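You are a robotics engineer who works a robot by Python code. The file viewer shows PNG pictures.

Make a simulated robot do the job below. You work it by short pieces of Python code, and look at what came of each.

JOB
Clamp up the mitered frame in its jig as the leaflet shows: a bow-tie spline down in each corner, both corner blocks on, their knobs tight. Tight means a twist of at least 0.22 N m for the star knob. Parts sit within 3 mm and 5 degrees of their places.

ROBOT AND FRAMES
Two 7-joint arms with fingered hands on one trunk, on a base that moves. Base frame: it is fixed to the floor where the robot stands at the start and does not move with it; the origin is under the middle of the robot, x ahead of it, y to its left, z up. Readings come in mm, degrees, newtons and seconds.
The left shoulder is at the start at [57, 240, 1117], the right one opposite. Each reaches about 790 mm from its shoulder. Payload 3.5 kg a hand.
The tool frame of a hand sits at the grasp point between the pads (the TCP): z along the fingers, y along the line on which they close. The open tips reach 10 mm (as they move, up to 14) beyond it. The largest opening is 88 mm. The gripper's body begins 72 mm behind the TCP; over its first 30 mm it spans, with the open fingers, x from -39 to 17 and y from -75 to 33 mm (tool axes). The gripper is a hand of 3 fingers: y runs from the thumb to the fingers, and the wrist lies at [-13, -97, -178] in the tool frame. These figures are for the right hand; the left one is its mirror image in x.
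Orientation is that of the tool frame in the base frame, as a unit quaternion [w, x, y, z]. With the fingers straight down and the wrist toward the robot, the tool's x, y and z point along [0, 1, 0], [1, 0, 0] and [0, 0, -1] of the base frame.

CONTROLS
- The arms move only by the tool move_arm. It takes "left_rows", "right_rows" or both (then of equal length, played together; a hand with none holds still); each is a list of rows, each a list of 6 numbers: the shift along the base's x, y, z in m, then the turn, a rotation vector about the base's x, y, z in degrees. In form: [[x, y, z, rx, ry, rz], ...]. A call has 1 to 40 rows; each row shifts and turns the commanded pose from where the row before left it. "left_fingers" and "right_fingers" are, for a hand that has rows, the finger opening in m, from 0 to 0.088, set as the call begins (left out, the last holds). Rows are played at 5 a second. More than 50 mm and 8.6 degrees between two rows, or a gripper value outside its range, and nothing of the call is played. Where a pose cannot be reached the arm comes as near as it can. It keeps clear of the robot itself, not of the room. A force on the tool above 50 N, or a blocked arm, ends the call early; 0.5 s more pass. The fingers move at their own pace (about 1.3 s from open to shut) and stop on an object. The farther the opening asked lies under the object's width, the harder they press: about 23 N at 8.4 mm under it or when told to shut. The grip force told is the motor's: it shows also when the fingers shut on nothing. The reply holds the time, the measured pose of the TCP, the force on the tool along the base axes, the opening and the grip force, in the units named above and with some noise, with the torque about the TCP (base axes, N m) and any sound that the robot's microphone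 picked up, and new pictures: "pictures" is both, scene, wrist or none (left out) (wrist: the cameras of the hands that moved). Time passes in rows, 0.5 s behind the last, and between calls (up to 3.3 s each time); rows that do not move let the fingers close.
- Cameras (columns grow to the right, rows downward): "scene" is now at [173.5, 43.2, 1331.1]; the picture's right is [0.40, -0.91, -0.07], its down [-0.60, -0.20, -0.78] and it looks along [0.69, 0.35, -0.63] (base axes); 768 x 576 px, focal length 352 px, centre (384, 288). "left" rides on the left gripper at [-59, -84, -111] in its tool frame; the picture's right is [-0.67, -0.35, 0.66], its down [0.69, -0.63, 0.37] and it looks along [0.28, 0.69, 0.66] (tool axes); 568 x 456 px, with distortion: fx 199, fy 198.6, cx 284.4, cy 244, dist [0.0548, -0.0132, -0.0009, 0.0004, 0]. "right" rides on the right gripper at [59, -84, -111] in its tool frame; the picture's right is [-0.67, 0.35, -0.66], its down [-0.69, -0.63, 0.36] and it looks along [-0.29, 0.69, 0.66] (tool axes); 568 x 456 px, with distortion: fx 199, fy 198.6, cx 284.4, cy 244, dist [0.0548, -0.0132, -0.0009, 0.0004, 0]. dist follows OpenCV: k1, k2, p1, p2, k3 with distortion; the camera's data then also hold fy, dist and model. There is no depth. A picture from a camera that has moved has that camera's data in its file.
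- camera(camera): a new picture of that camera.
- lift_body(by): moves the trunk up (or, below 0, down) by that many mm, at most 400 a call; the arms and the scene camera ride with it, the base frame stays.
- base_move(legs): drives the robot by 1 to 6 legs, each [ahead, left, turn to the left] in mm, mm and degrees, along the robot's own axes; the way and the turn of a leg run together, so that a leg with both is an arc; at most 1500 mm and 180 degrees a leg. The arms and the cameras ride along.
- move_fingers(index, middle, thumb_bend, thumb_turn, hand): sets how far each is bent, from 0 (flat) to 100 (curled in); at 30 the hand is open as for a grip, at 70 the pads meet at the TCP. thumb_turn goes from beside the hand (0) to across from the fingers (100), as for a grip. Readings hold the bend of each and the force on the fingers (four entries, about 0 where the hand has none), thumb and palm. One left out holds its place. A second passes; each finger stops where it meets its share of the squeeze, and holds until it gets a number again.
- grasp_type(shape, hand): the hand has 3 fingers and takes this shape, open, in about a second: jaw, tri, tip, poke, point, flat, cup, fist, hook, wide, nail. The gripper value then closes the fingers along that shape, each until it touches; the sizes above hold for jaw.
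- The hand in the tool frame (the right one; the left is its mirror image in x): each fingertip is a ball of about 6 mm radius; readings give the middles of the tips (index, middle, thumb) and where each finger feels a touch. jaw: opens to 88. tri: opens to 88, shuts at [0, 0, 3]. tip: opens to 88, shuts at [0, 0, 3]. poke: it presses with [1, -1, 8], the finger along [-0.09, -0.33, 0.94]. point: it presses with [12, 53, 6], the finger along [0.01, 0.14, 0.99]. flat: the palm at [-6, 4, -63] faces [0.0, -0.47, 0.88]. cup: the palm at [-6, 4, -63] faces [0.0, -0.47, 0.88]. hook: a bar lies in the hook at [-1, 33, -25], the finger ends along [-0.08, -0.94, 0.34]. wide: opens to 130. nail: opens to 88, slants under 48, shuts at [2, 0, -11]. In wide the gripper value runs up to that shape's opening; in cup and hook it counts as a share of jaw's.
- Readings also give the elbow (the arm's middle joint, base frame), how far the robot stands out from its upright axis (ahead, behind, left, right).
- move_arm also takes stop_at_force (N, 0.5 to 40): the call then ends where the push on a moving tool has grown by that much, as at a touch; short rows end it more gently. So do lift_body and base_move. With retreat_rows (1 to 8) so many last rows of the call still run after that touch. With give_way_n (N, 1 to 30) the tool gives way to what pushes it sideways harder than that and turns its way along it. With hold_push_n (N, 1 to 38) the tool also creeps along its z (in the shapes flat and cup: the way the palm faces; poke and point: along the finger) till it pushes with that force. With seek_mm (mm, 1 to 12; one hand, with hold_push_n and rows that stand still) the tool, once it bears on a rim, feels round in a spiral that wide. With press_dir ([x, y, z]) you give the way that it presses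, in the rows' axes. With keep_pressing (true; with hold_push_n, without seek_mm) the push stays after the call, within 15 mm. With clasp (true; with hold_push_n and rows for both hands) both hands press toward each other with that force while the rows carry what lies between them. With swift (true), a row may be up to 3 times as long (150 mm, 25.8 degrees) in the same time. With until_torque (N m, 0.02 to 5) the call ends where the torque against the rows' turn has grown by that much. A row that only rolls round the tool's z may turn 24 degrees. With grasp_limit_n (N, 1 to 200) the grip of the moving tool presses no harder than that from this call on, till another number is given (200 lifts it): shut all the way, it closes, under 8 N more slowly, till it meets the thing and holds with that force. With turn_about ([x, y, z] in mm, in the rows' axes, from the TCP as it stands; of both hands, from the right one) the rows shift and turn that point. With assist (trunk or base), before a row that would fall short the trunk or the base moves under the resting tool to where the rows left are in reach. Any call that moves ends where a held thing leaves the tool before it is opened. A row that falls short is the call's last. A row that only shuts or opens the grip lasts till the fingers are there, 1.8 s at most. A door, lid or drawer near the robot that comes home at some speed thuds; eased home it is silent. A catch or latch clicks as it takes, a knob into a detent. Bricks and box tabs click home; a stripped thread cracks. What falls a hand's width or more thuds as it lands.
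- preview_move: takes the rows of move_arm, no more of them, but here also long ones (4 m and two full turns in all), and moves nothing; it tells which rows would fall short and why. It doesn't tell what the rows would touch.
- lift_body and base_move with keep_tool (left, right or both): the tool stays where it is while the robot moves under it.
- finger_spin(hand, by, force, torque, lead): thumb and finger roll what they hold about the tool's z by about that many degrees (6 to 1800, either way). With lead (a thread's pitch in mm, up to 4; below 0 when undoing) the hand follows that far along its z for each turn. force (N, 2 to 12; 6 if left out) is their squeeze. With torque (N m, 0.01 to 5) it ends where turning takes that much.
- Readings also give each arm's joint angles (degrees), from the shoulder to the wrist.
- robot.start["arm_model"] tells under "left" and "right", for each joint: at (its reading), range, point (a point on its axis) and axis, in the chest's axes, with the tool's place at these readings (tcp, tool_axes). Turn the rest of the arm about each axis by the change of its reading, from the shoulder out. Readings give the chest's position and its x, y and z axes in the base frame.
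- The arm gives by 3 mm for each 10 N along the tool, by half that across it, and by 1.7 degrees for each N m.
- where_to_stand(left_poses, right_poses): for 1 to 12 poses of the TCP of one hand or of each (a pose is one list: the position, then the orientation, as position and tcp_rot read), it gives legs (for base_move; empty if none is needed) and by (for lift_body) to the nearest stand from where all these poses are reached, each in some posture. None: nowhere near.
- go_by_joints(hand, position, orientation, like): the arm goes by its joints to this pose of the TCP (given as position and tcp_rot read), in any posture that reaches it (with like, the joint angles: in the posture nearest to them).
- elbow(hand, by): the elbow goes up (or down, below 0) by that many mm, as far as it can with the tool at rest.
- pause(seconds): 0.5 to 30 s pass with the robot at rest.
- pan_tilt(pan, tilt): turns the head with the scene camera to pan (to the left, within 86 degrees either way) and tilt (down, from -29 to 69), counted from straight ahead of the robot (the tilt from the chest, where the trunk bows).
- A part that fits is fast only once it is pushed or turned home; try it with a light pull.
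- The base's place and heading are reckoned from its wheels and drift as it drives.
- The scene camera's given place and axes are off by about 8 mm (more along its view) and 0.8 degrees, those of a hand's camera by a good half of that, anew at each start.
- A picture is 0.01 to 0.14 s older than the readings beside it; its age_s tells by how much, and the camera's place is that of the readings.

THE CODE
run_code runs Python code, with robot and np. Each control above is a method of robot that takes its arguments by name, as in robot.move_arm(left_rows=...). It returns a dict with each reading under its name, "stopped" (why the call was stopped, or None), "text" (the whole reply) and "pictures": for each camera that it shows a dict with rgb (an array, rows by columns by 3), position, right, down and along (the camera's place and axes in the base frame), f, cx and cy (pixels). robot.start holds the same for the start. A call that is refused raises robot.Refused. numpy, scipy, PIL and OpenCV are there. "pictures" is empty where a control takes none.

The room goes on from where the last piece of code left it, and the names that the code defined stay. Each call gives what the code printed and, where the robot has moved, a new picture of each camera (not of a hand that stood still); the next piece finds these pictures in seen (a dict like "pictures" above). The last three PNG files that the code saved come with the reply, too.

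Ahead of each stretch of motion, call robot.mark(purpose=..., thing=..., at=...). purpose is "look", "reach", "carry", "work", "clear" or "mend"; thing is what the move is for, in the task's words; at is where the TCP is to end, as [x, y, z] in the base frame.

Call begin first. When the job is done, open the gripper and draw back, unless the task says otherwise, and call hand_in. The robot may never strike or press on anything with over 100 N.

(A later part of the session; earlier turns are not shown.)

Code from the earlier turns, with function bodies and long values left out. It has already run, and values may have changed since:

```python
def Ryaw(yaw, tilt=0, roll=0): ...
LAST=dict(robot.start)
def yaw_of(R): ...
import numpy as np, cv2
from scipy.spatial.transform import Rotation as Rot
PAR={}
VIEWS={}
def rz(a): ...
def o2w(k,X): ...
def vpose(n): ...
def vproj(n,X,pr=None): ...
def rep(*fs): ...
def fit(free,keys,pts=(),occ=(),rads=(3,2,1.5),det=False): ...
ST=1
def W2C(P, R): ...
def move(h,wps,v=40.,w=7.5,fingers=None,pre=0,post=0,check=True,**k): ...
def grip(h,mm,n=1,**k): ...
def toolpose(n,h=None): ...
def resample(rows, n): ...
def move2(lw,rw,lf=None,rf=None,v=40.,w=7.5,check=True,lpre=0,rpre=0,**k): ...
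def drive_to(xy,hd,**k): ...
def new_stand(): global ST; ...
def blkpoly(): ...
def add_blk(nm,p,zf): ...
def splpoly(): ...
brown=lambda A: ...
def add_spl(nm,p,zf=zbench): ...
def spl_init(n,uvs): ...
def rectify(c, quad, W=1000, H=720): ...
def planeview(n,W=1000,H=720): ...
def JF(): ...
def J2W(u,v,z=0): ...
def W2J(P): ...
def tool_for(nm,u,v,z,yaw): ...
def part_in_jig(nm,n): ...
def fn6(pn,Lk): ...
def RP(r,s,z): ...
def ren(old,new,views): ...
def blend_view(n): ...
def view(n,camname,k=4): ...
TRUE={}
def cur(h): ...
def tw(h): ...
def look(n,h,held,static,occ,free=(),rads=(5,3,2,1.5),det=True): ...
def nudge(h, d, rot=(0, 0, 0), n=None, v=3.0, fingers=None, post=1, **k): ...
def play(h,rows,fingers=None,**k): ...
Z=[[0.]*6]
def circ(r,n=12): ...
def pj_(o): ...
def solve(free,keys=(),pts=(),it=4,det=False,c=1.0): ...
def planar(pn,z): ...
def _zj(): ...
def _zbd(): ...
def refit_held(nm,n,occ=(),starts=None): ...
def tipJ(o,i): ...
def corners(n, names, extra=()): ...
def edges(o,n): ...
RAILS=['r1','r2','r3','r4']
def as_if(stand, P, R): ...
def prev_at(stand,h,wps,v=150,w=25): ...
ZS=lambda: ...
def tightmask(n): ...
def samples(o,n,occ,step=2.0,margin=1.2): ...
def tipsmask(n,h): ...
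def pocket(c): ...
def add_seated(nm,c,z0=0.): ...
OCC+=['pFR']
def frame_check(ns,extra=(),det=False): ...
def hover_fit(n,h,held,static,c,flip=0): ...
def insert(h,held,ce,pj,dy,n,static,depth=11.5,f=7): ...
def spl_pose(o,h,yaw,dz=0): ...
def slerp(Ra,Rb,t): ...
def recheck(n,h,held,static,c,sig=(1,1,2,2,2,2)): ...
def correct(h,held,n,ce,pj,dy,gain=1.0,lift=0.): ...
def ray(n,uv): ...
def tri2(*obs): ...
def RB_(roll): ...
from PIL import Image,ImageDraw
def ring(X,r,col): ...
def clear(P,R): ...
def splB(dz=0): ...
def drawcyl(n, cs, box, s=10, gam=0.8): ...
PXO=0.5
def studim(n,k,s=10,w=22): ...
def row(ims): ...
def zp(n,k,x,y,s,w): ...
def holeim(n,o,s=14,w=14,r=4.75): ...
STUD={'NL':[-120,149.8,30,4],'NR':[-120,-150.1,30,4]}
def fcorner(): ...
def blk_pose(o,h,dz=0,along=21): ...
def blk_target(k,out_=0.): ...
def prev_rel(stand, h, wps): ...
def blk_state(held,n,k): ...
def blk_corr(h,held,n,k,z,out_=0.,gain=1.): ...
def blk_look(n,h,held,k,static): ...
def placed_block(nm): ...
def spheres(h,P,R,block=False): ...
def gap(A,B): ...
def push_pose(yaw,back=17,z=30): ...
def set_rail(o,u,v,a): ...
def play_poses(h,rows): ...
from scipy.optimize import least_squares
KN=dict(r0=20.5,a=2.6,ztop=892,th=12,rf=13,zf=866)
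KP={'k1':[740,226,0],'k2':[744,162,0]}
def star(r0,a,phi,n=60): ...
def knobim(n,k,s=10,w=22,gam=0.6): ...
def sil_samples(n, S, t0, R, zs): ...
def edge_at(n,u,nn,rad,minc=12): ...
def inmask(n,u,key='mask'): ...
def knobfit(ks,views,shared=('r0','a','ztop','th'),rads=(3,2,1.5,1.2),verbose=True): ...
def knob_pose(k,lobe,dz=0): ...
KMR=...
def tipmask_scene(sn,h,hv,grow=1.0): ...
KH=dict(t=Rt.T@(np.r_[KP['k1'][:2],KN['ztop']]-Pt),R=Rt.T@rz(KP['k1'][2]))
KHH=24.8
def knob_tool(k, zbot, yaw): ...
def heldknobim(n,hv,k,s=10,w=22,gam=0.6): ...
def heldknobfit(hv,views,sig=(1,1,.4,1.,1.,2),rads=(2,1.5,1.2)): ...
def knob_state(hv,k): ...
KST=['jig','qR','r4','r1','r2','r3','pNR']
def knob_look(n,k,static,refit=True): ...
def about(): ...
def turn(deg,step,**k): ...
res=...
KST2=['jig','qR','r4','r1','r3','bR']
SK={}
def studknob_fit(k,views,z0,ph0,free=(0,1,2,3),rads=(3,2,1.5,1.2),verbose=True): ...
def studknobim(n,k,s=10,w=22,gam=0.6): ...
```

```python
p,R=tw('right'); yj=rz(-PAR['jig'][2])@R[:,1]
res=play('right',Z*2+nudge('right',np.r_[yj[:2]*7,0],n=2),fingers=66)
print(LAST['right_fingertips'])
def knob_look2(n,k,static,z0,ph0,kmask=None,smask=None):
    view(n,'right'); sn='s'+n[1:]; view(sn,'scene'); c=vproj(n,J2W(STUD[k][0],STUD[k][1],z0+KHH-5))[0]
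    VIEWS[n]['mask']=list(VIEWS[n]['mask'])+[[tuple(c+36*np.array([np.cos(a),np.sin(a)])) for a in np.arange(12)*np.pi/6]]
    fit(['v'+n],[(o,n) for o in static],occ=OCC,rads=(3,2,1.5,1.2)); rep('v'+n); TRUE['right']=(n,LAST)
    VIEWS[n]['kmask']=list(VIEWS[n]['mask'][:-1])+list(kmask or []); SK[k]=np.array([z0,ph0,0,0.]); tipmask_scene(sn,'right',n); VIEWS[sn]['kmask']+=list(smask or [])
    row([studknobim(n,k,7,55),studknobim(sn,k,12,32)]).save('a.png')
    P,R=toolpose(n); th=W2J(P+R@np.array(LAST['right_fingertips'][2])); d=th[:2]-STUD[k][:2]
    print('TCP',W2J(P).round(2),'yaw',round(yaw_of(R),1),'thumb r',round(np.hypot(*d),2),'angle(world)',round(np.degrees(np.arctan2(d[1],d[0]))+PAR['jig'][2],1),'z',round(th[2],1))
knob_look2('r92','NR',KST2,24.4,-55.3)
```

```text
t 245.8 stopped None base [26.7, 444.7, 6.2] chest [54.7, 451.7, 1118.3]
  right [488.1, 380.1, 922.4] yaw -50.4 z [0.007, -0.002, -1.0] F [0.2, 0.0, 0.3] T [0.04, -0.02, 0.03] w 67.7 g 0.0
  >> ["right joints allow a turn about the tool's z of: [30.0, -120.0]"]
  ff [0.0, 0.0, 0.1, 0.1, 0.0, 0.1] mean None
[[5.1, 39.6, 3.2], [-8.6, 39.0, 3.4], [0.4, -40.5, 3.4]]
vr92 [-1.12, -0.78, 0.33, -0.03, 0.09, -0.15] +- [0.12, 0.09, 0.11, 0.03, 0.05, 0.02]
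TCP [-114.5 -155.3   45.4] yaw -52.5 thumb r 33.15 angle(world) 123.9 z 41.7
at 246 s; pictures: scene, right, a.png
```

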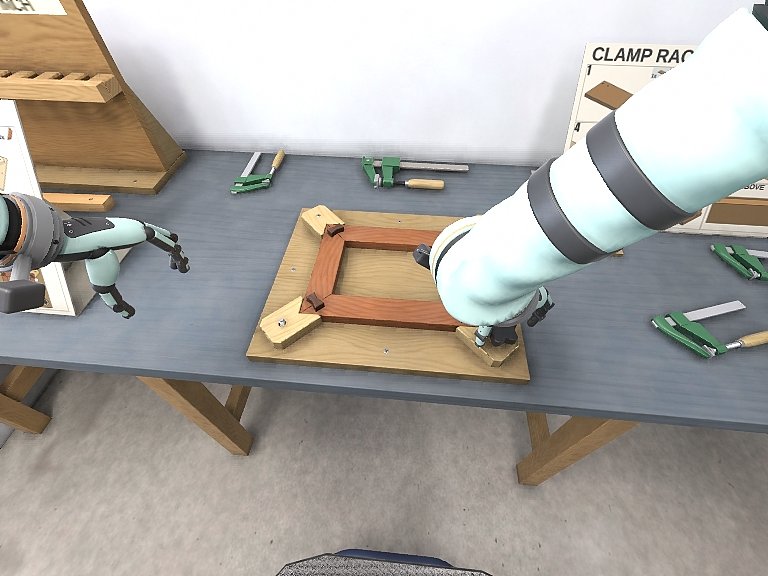

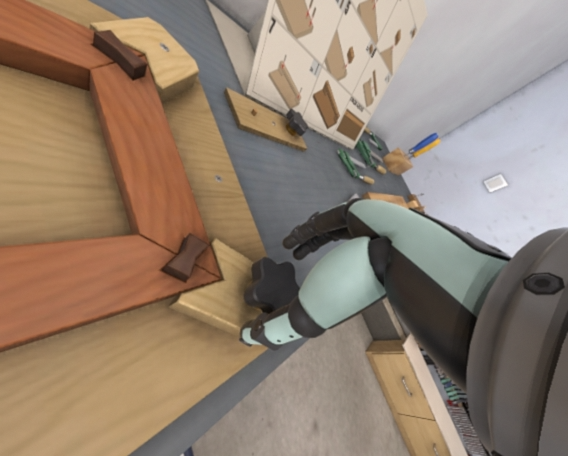

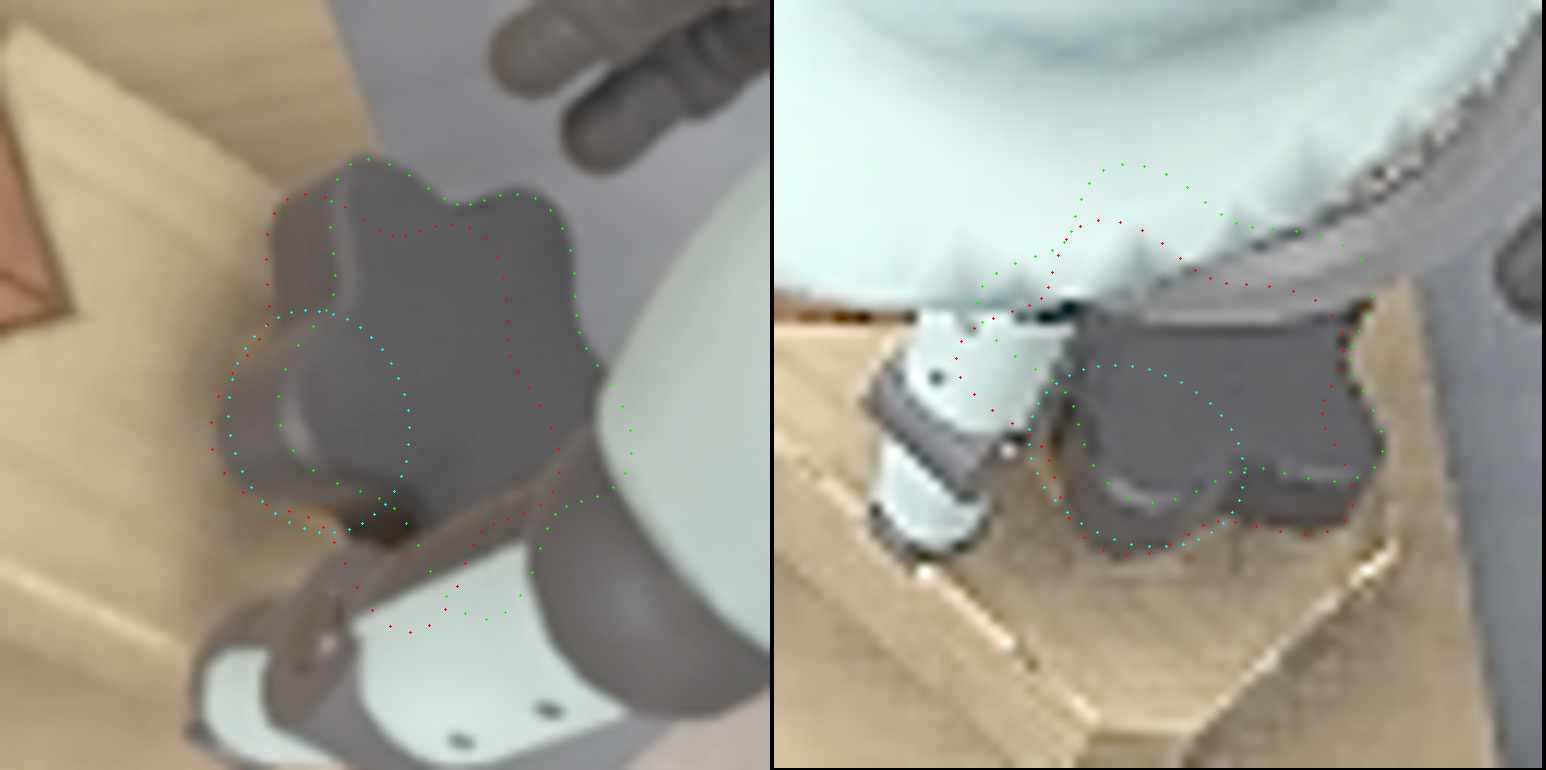

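```python
VIEWS['s92']['kmask']+=[[(470,300),(540,300),(540,324),(516,327),(492,327),(470,327)]]
studknob_fit('NR',['r92','s92'],24.4,-55.3,rads=(2,1.5,1.2))
TH=np.array([0.2,-40.3,3.2])
def crank_rows(k,a0,deg,z0,yaw1,pitch=2.,r=25.8,step=22.5,lead_in=2):
    p,R=tw('right'); y0=yaw_of(R); C=J2W(STUD[k][0],STUD[k][1],0); n=int(np.ceil(deg/step)); poses=[]
    th0=p+R@TH; T=lambda a,z:C+[r*np.cos(np.radians(a)),r*np.sin(np.radians(a)),z]
    N=lead_in+n; yaw=lambda i:y0+(yaw1-y0)*i/N
    for i in range(1,lead_in+1): Ri=Ryaw(yaw(i)); poses.append((th0+(T(a0,z0)-th0)*i/lead_in-Ri@TH,Ri))
    for j in range(1,n+1): Ri=Ryaw(yaw(lead_in+j)); poses.append((T(a0-deg*j/n,z0-pitch*deg*j/n/360)-Ri@TH,Ri))
    Rs=rz(-PAR['st%d'%ST][2]); rows=[]
    for P,Ri in poses:
        rows.append([float(a) for a in np.r_[Rs@(P-p)/1000,Rs@np.degrees(Rot.from_matrix(Ri@R.T).as_rotvec())]]); p,R=P,Ri
    return rows
rows=crank_rows('NR',SK['NR'][1]+180,370,SK['NR'][0]+KHH-5.5,20)
pv=robot.preview_move(right_rows=rows)['text'].split('\n')[0]; print(len(rows),pv)
assert 'every row' in pv
res=play('right',rows)
print(LAST['right_fingertips'],LAST.get('right_touch'))
knob_look2('r93','NR',KST2,SK['NR'][0]-2,SK['NR'][1]-362)
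```

```text
r92 36 0.33
   s92 34 0.32
NR foot z, lobe angle, dx, dy [ 24.5 -55.    0.2  -0.4]
19 every row is in reach
t 250.2 stopped None base [26.7, 444.7, 6.2] chest [54.0, 451.7, 1119.9]
  right [507.0, 421.4, 920.1] yaw 22.4 z [-0.003, 0.002, -1.0] F [-0.8, 0.2, -0.7] T [0.01, -0.04, -0.02] w 68.4 g 0.1
  >> ["right joints allow a turn about the tool's z of: [100.0, -30.0]"]
  ff [0.0, 0.0, 0.1, 0.1, 2.0, 0.0] mean None
[[5.1, 39.6, 3.2], [-8.6, 39.0, 3.4], [0.6, -41.9, 1.9]] [None, None, [-3.2, -38.5, -0.5]]
vr93 [-0.11, -0.42, 0.75, 0.0, 0.1, -0.09] +- [0.1, 0.14, 0.08, 0.03, 0.03, 0.02]
TCP [ -91.5 -115.6   44.2] yaw 20.1 thumb r 26.14 angle(world) 120.9 z 42.4
at 251 s; pictures: scene, right, a.png
```

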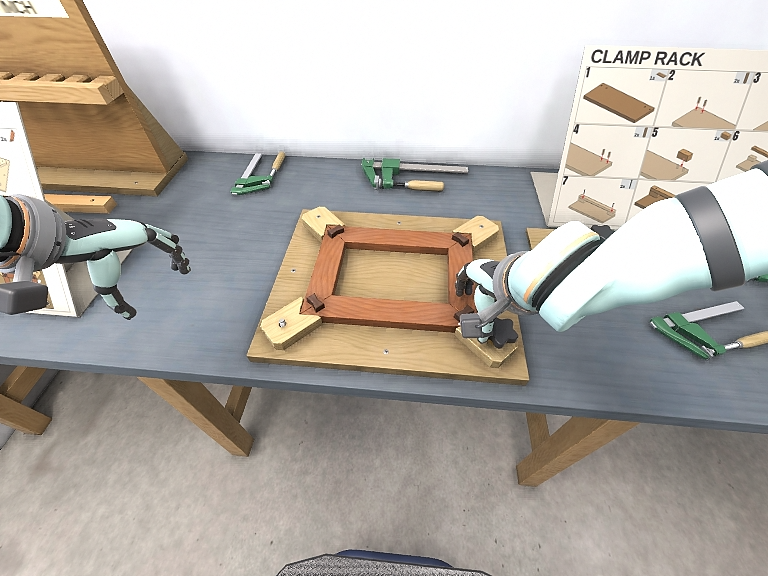

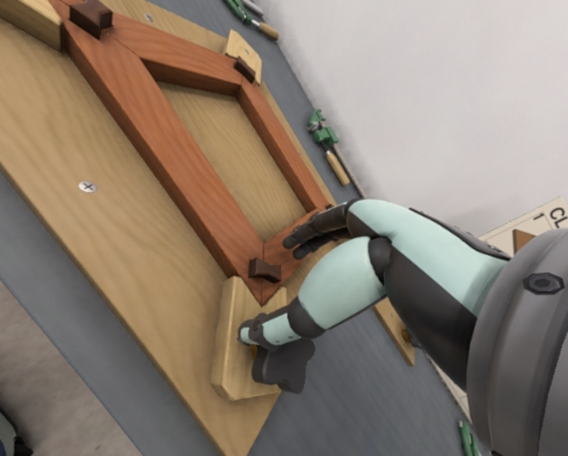

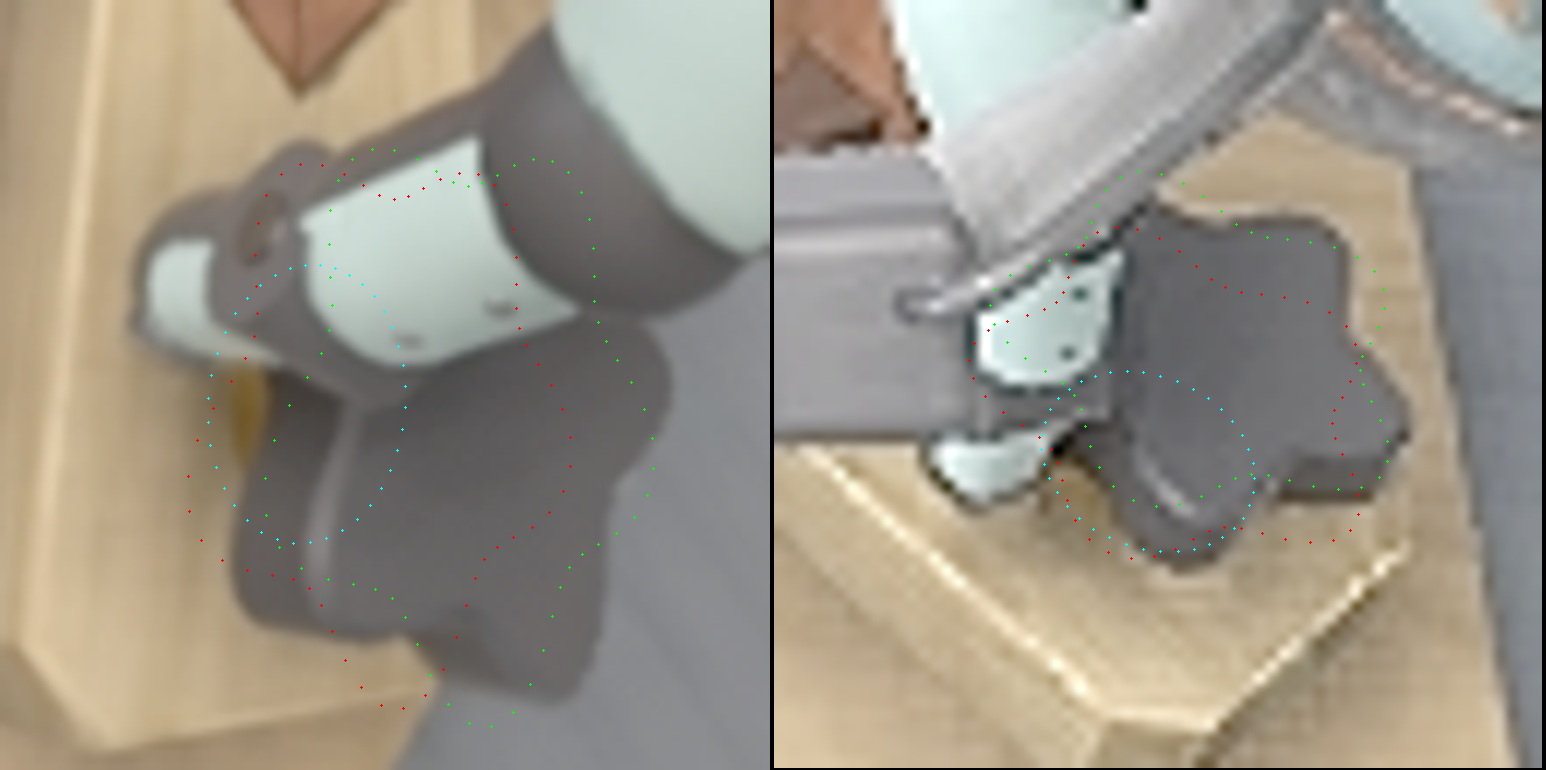

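```python
VIEWS['r93']['kmask']=[[(236,322),(300,295),(330,300),(330,335),(303,340),(275,353),(258,348),(258,362),(236,362)]]
VIEWS['s93']['kmask']=[[(455,300),(515,300),(508,316),(498,322),(497,338),(492,343),(455,345)]]
best=None
for ph in (-50,-42,-34):
    sc=studknob_fit('NR',['r93','s93'],23,ph,rads=(3,2,1.5,1.2),verbose=False)
    if best is None or sc>best[0]: best=(sc,SK['NR'].copy())
studknob_fit('NR',['r93','s93'],*best[1][:2],rads=(1.5,1.2))
row([studknobim('r93','NR',7,55),studknobim('s93','NR',12,32)]).save('a.png')
```

```text
r93 31 0.44
   s93 33 0.58
NR foot z, lobe angle, dx, dy [ 24.5 -38.9   0.1   0.1]
at 251 s; pictures: a.png
```

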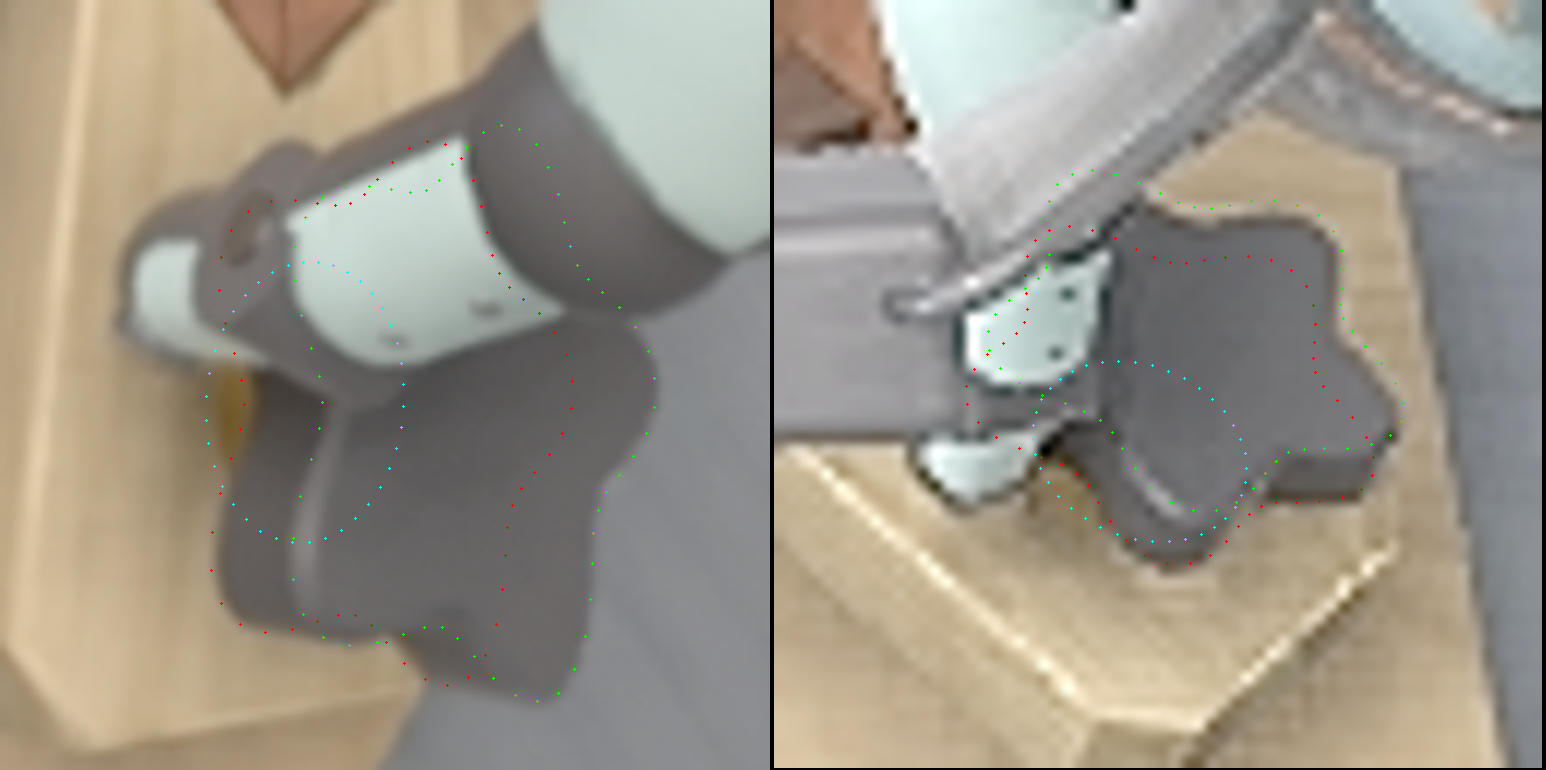

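```python
def armmask(sn,hv):
    P,R=toolpose(hv,'right'); res=VIEWS[sn]['res']; El=o2w(VIEWS[sn]['st'],res['right_elbow']); e,Rv=vpose(sn); M=[]; S=spheres('right',P,R); Wp=S[7][0]
    pr=lambda X,r:(vproj(sn,X)[0],r*VIEWS[sn]['c']['f']/((X-e)@Rv[:,2])*1.15+2)
    for X,r in S+[(Wp+(El-Wp)*t,50) for t in (.15,.3,.45,.6)]:
        if (X-e)@Rv[:,2]<60: continue
        u,rr=pr(X,r); M.append([tuple(u+rr*np.array([np.cos(a),np.sin(a)])) for a in np.arange(14)*np.pi/7])
    for k in STUD:
        u,rr=pr(J2W(STUD[k][0],STUD[k][1],42),24); 
        if k in SK: M.append([tuple(u+rr*np.array([np.cos(a),np.sin(a)])) for a in np.arange(14)*np.pi/7])
    return M
def regscene(sn,hv):
    VIEWS[sn]['mask']=armmask(sn,hv); fit(['v'+sn],[(o,sn) for o in RAILS+['jig','bL','bR','qL','qR']],occ=OCC,rads=(2.5,1.5,1.2)); rep('v'+sn)
for a,ph in (('92',-55),('93',-39)):
    regscene('s'+a,'r'+a)
    for vs in (['r'+a,'s'+a],['r'+a],['s'+a]): studknob_fit('NR',vs,24,ph,rads=(2,1.5,1.2))
studknob_fit('NR',['r93','s93'],24,-39,rads=(2,1.5,1.2))
row([studknobim('r93','NR',7,55),studknobim('s93','NR',12,32)]).save('a.png')
```

```text
vs92 [0.29, -0.5, 0.4, 0.03, 0.02, -0.04] +- [0.31, 0.26, 0.19, 0.03, 0.03, 0.02]
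   r92 36 0.37
   s92 35 0.28
NR foot z, lobe angle, dx, dy [ 25.  -54.3   0.3  -0.1]
   r92 36 0.33
NR foot z, lobe angle, dx, dy [ 25.  -54.8   0.2  -0.1]
   s92 34 0.26
NR foot z, lobe angle, dx, dy [ 25.8 -54.2  -0.   -0. ]
vs93 [0.14, -0.46, 0.6, 0.04, 0.03, -0.04] +- [0.3, 0.26, 0.17, 0.03, 0.03, 0.02]
   r93 32 0.42
   s93 35 0.3
NR foot z, lobe angle, dx, dy [ 24.7 -38.8   0.1   0.1]
   r93 32 0.41
NR foot z, lobe angle, dx, dy [ 24.6 -38.7   0.2   0. ]
   s93 35 0.25
NR foot z, lobe angle, dx, dy [ 24.7 -39.6   0.1   0.3]
   r93 32 0.42
   s93 35 0.3
NR foot z, lobe angle, dx, dy [ 24.7 -38.8   0.1   0.1]
at 251 s; pictures: a.png
```

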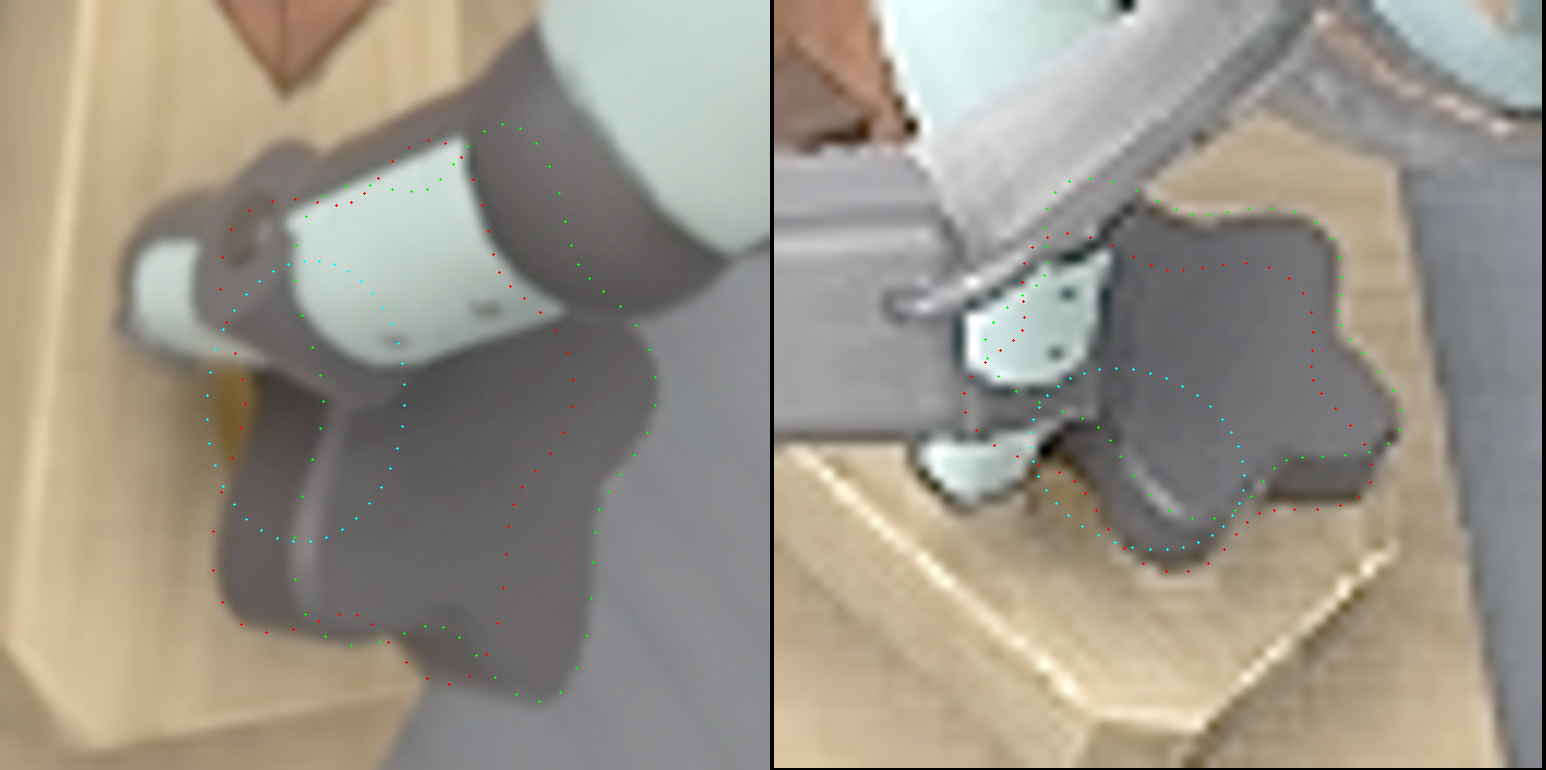

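```python
rows=crank_rows('NR',121,720,SK['NR'][0]+KHH-5.0,20,pitch=1.25,r=23.2,lead_in=1)
pv=robot.preview_move(right_rows=rows)['text'].split('\n')[0]; print(len(rows),pv)
assert 'every row' in pv
res=play('right',rows)
print(LAST['right_fingertips'],LAST.get('right_touch'))
knob_look2('r94','NR',KST2,SK['NR'][0]-2.5,-50)
def knob_refit(a,k,z0,phs,km,sm):
    VIEWS['r'+a]['kmask']=km; VIEWS['s'+a]['kmask']=sm; regscene('s'+a,'r'+a); best=None
    for ph in phs:
        sc=studknob_fit(k,['r'+a,'s'+a],z0,ph,rads=(3,2,1.5,1.2),verbose=False)
        if best is None or sc>best[0]: best=(sc,SK[k].copy())
    for vs in (['r'+a],['s'+a],['r'+a,'s'+a]): studknob_fit(k,vs,*best[1][:2],rads=(1.5,1.2))
    row([studknobim('r'+a,k,7,55),studknobim('s'+a,k,12,32)]).save('a.png')
knob_refit('94','NR',22.5,(-60,-52,-44,-36),VIEWS['r93']['kmask'],VIEWS['s93']['kmask'])
```

```text
33 every row is in reach
t 257.7 stopped None base [26.7, 444.7, 6.2] chest [54.3, 452.0, 1119.6]
  right [508.1, 419.2, 920.7] yaw 22.3 z [-0.003, 0.002, -1.0] F [-1.6, 0.5, 0.3] T [-0.07, -0.03, -0.08] w 65.6 g 0.1
  >> ["right joints allow a turn about the tool's z of: [100.0, -30.0]"]
  ff [0.0, 0.1, 0.0, 0.0, 2.0, 0.0] mean None
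[[5.1, 39.6, 3.2], [-8.6, 39.0, 3.4], [3.1, -38.9, 3.3]] [None, None, [-0.8, -35.7, 1.0]]
vr94 [0.47, -0.34, 0.04, 0.01, 0.14, -0.09] +- [0.1, 0.13, 0.08, 0.03, 0.03, 0.02]
TCP [ -92.  -118.7   45.1] yaw 20.1 thumb r 25.59 angle(world) 117.4 z 41.9
vs94 [0.11, -0.46, 0.59, 0.04, 0.03, -0.04] +- [0.3, 0.26, 0.17, 0.03, 0.03, 0.02]
   r94 29 0.37
NR foot z, lobe angle, dx, dy [ 22.  -42.5   0.2   0. ]
   s94 37 0.3
NR foot z, lobe angle, dx, dy [ 22.2 -43.3   0.1   0.2]
   r94 29 0.38
   s94 37 0.31
NR foot z, lobe angle, dx, dy [ 22.  -42.6   0.2   0.1]
at 258 s; pictures: scene, right, a.png
```

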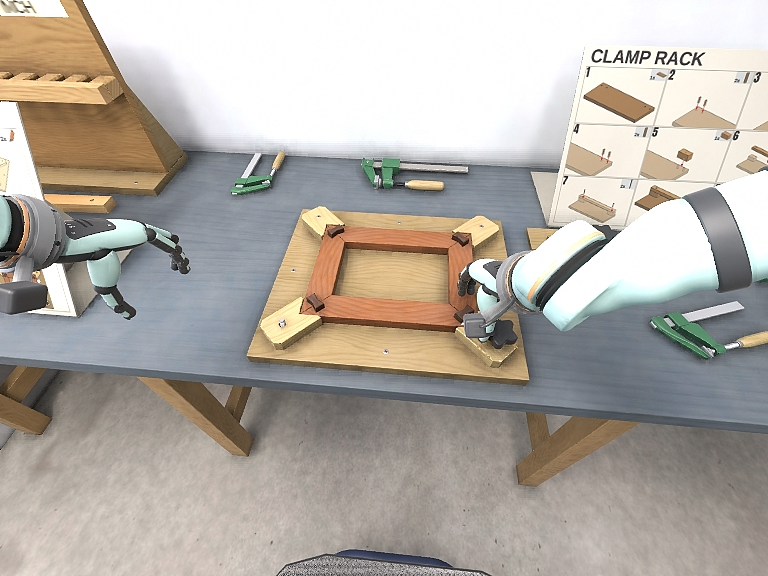

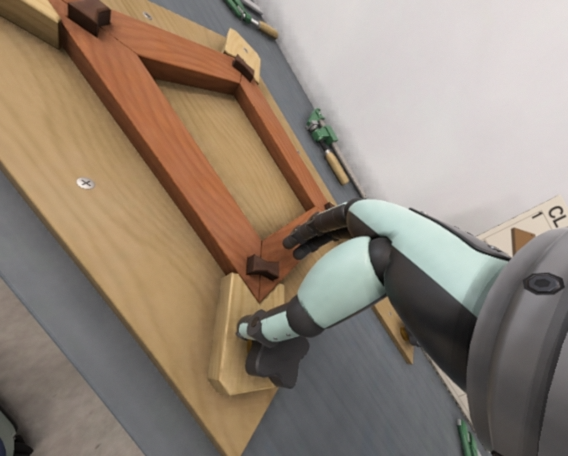

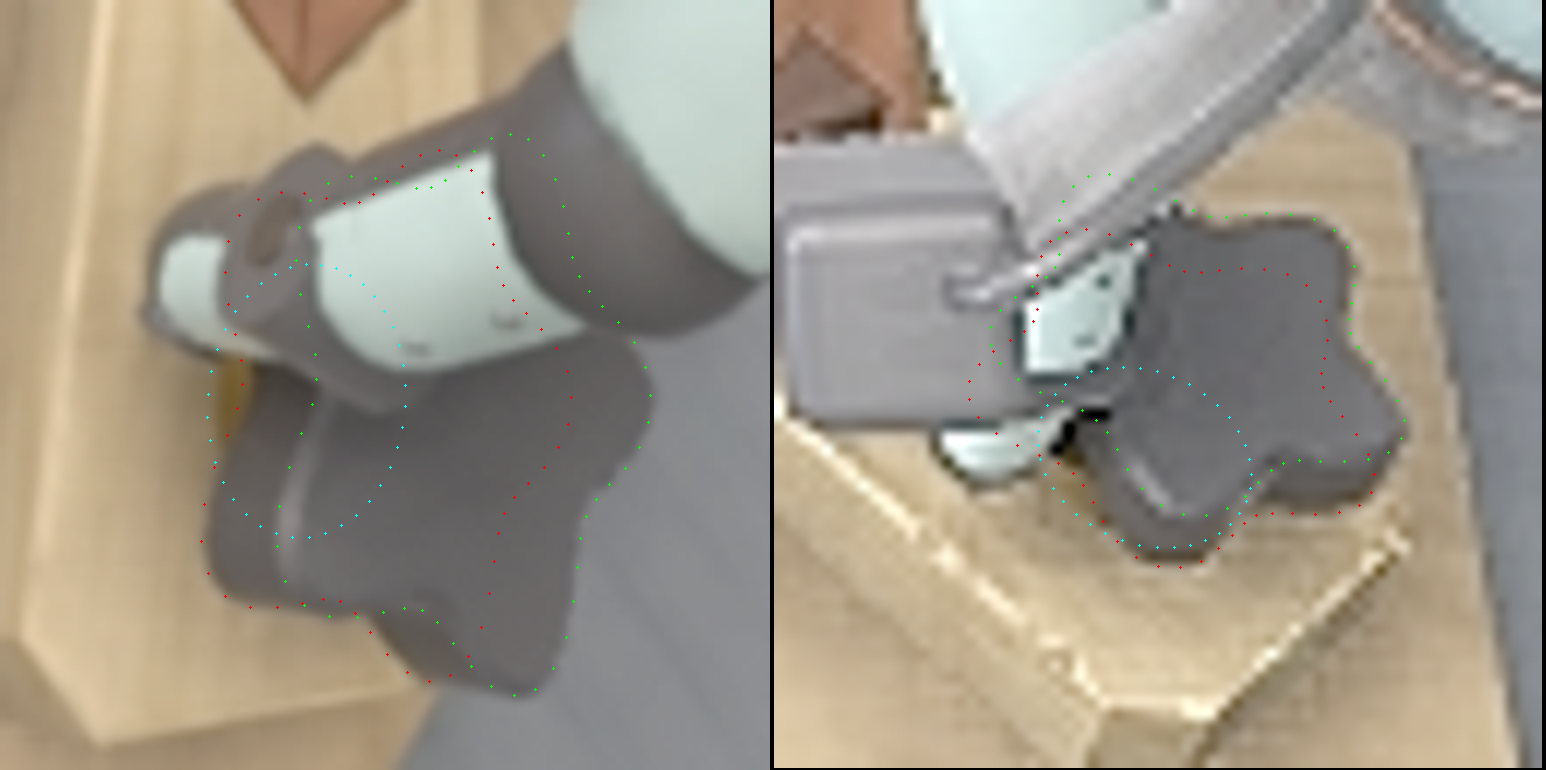

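```python
KG=np.array([-1.3,-2.0,0])
def centre_rows(rows,k,ztop,n=2):
    P,R=play_poses('right',rows)[-1] if rows else tw('right'); Rs=rz(-PAR['st%d'%ST][2]); d=Rs@(J2W(STUD[k][0],STUD[k][1],ztop-2.2)-R@KG-P)
    return [[float(a) for a in np.r_[d/1000/n,0,0,0]]]*n
rows=crank_rows('NR',121,539,SK['NR'][0]+KHH-5.0,142,pitch=1.25,r=23.2,lead_in=1)[0:]
rows+=centre_rows(rows,'NR',20.2+KHH)
pv=robot.preview_move(right_rows=rows)['text'].split('\n')[0]; print(len(rows),pv)
assert 'every row' in pv
res=play('right',rows)
knob_look2('r95','NR',KST,20.2,138.3)
```

```text
27 every row is in reach
t 263.7 stopped None base [26.7, 444.7, 6.2] chest [55.5, 450.8, 1116.2]
  right [481.5, 385.4, 919.2] yaw 144.3 z [0.001, -0.002, -1.0] F [0.5, -0.1, 0.2] T [-0.01, 0.01, -0.02] w 64.4 g 0.0
  >> ["right joints allow a turn about the tool's z of: [70.0, -20.0]"]
  ff [0.0, 0.0, 0.0, 0.1, 0.0, 0.1] mean None
vr95 [-1.16, 1.74, -0.42, -0.0, 0.07, 0.03] +- [0.14, 0.19, 0.18, 0.06, 0.04, 0.04]
TCP [-121.  -150.9   41.3] yaw 141.9 thumb r 40.21 angle(world) -42.1 z 39.7
at 264 s; pictures: scene, right, a.png
```

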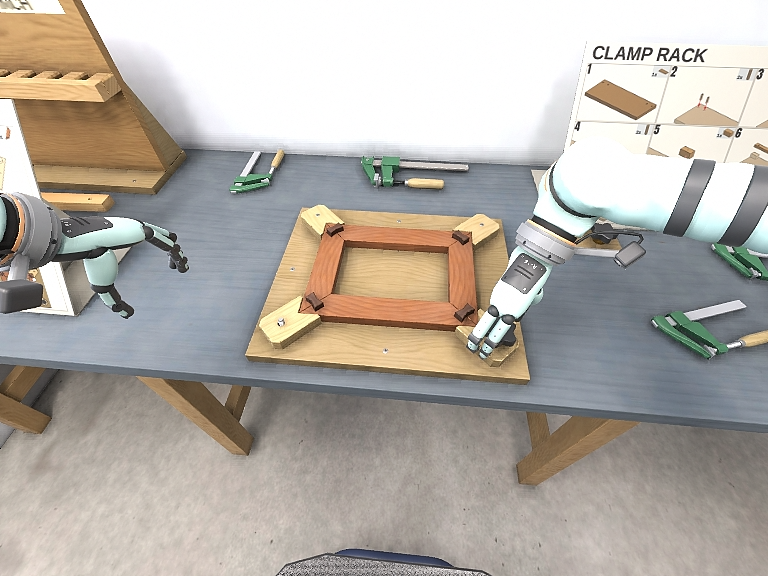

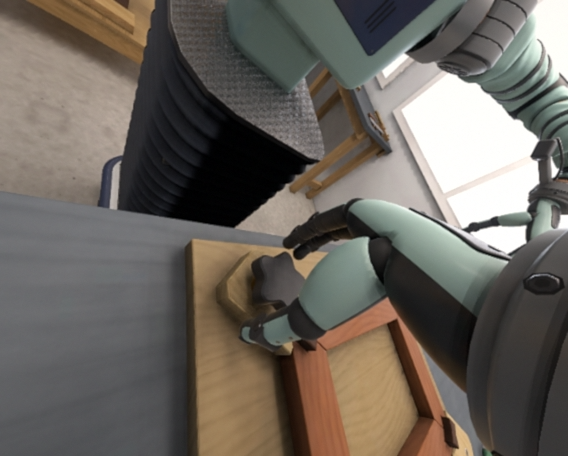

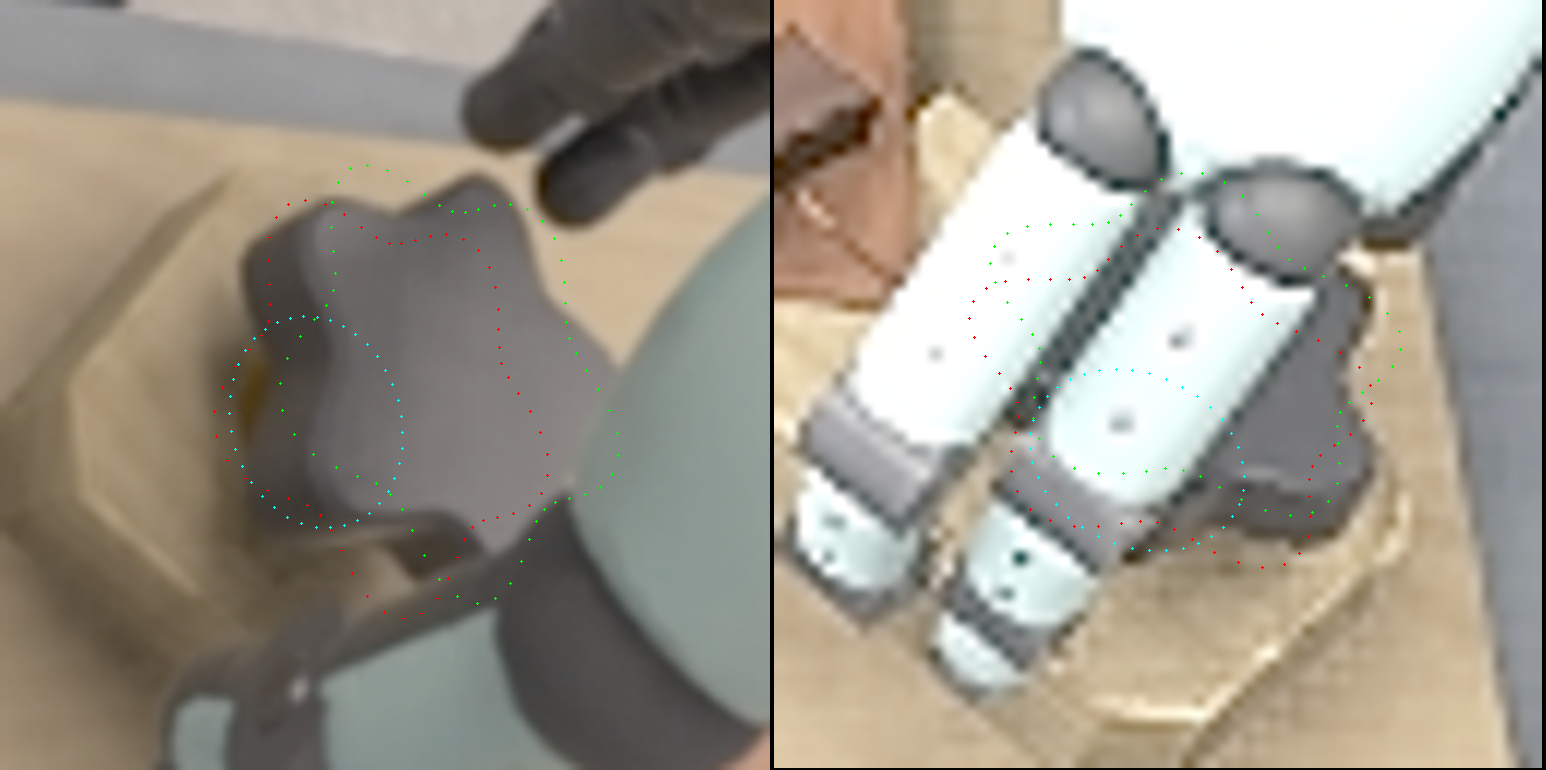

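```python
km=[[(240,325),(275,310),(296,296),(304,278),(330,270),(330,350),(240,355)],[(280,236),(300,225),(330,240),(305,256),(290,256)]]
sm=[[(460,300),(520,300),(513,320),(504,336),(498,345),(490,360),(460,360)]]
knob_refit('95','NR',20.2,(150,158,166),km,sm)
print(LAST['right_joint angles'])
for dy_ in (10,20,25): print(dy_,robot.preview_move(right_rows=[[0,0,0,0,0,dy_/3]]*3)['text'].split('\n')[0])
```

```text
vs95 [0.19, -0.55, 0.58, 0.03, 0.03, -0.04] +- [0.3, 0.25, 0.17, 0.03, 0.03, 0.02]
   r95 32 0.24
NR foot z, lobe angle, dx, dy [ 19.9 158.6  -0.1   0.6]
   s95 31 0.2
NR foot z, lobe angle, dx, dy [ 20.5 159.4  -0.   -0. ]
   r95 32 0.33
   s95 32 0.21
NR foot z, lobe angle, dx, dy [ 20.5 158.7   0.1   0. ]
[94.9, 56.6, -85.0, 94.9, 159.4, -88.8, -63.7]
10 every row is in reach
20 every row is in reach
25 every row is in reach
at 264 s; pictures: scene, a.png
```

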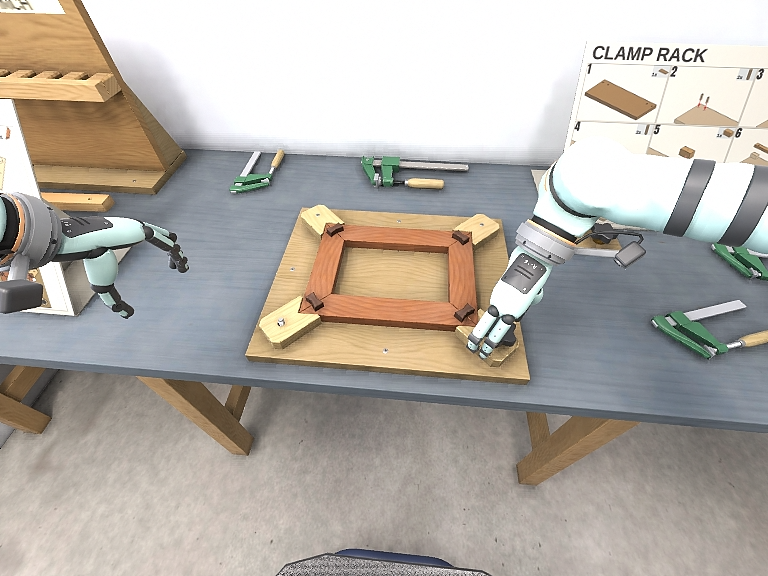

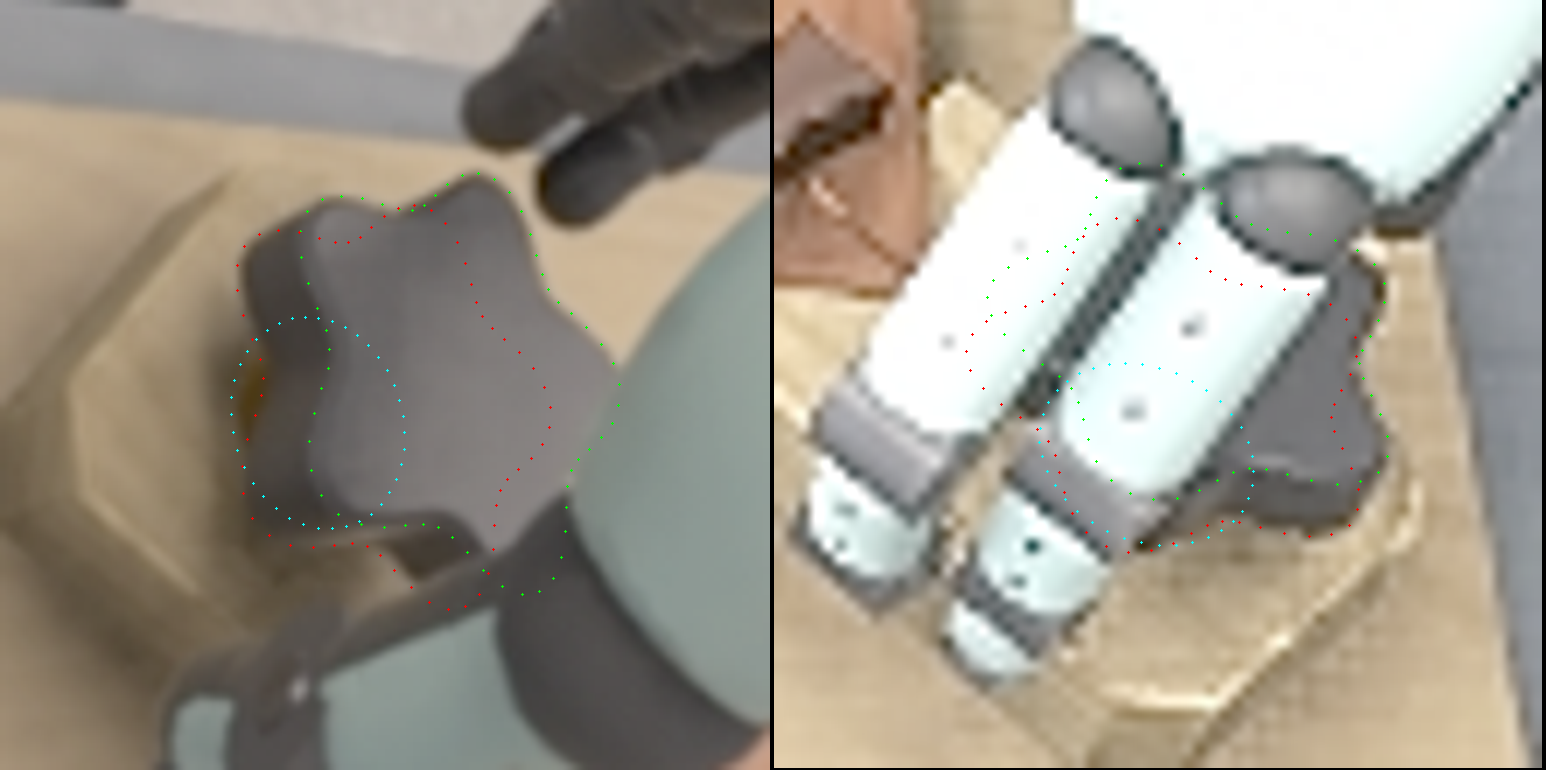

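```python
def regrip_pose(k):
    R=Ryaw(SK[k][1]+3.7); return J2W(STUD[k][0],STUD[k][1],SK[k][0]+KHH-2.6)-R@KG,R
SK['NR'][0]=20.3
res=move('right',[regrip_pose('NR')],v=5,w=7.5)
res=grip('right',0,n=3,grasp_limit_n=15)
print(LAST['right_touch'],LAST['right_torque'],LAST['right_ft_force'])
KH['t']=np.array([-1.3,-2.0,0])
res=turn(-100,3.0,until_torque=0.30)
print(LAST['right_touch'],LAST['right_fingertips'])
r=robot.pause(seconds=0.5); print({k:v for k,v in r.items() if k.startswith('right_') and ('force' in k or 'torque' in k)}); LAST=r
print([l for l in res['text'].split('\n') if 'sound' in l.lower() or 'hear' in l.lower()])
knob_look2('r96','NR',KST,20.2,140)
```

```text
t 264.9 stopped None base [26.7, 444.7, 6.2] chest [55.9, 452.1, 1115.5]
  right [480.4, 384.7, 919.3] yaw 164.5 z [-0.007, 0.002, -1.0] F [0.6, 0.0, -0.6] T [-0.01, -0.03, -0.04] w 64.4 g 0.1
  >> ["right joints allow a turn about the tool's z of: [190.0, 0.0]"]
t 267.2 stopped None base [26.7, 444.7, 6.2] chest [55.4, 452.1, 1115.7]
  right [480.1, 384.6, 919.4] yaw 164.3 z [-0.006, 0.001, -1.0] F [0.8, -0.5, 0.8] T [-0.01, -0.01, -0.01] w 29.2 g 10.7
  >> ["right joints allow a turn about the tool's z of: [190.0, 0.0]"]
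  tips [[5.9, 19.0, 3.4], [-9.5, 19.7, 2.6], [0.2, -23.7, 3.8]] [5.2, 3.1, 0.1, 0.0, 9.6, 0.1]
[[4.0, 15.7, 2.5], [-7.2, 17.5, 3.2], [-0.2, -20.4, 2.4]] [-0.01, -0.01, -0.01] [0.8, -0.5, 0.8]
t 275.1 stopped None base [26.8, 444.7, 6.2] chest [55.0, 450.7, 1120.8]
  right [482.6, 389.0, 919.7] yaw 64.8 z [-0.005, 0.007, -1.0] F [2.1, 0.5, -1.5] T [0.0, 0.0, -0.03] w 30.1 g 13.6
  >> ["right joints allow a turn about the tool's z of: [90.0, -100.0]"]
  ff [7.4, 6.6, 0.0, 0.0, 9.8, 0.1] mean None
[[3.0, 17.6, 3.1], [-7.0, 17.2, 3.4], [-0.8, -20.0, 2.5]] [[5.1, 19.0, 2.5], [-8.7, 20.0, 3.7], [1.2, -23.2, 2.9]]
{'right_ft_force': [1.8, -0.4, -2.6], 'right_mean force': [1.43, 0.09, -1.77], 'right_torque': [0.0, 0.02, -0.02], 'right_grasp_force': 14.6, 'right_finger forces': [10.3, 8.3, 0.0, 0.0, 13.4, 0.1]}
[]
vr96 [-0.28, 1.68, 0.63, -0.0, 0.15, -0.04] +- [0.17, 0.18, 0.14, 0.03, 0.04, 0.04]
TCP [-120.4 -147.5   42.4] yaw 62.6 thumb r 21.84 angle(world) -121.9 z 40.4
at 276 s; pictures: scene, right, a.png
```

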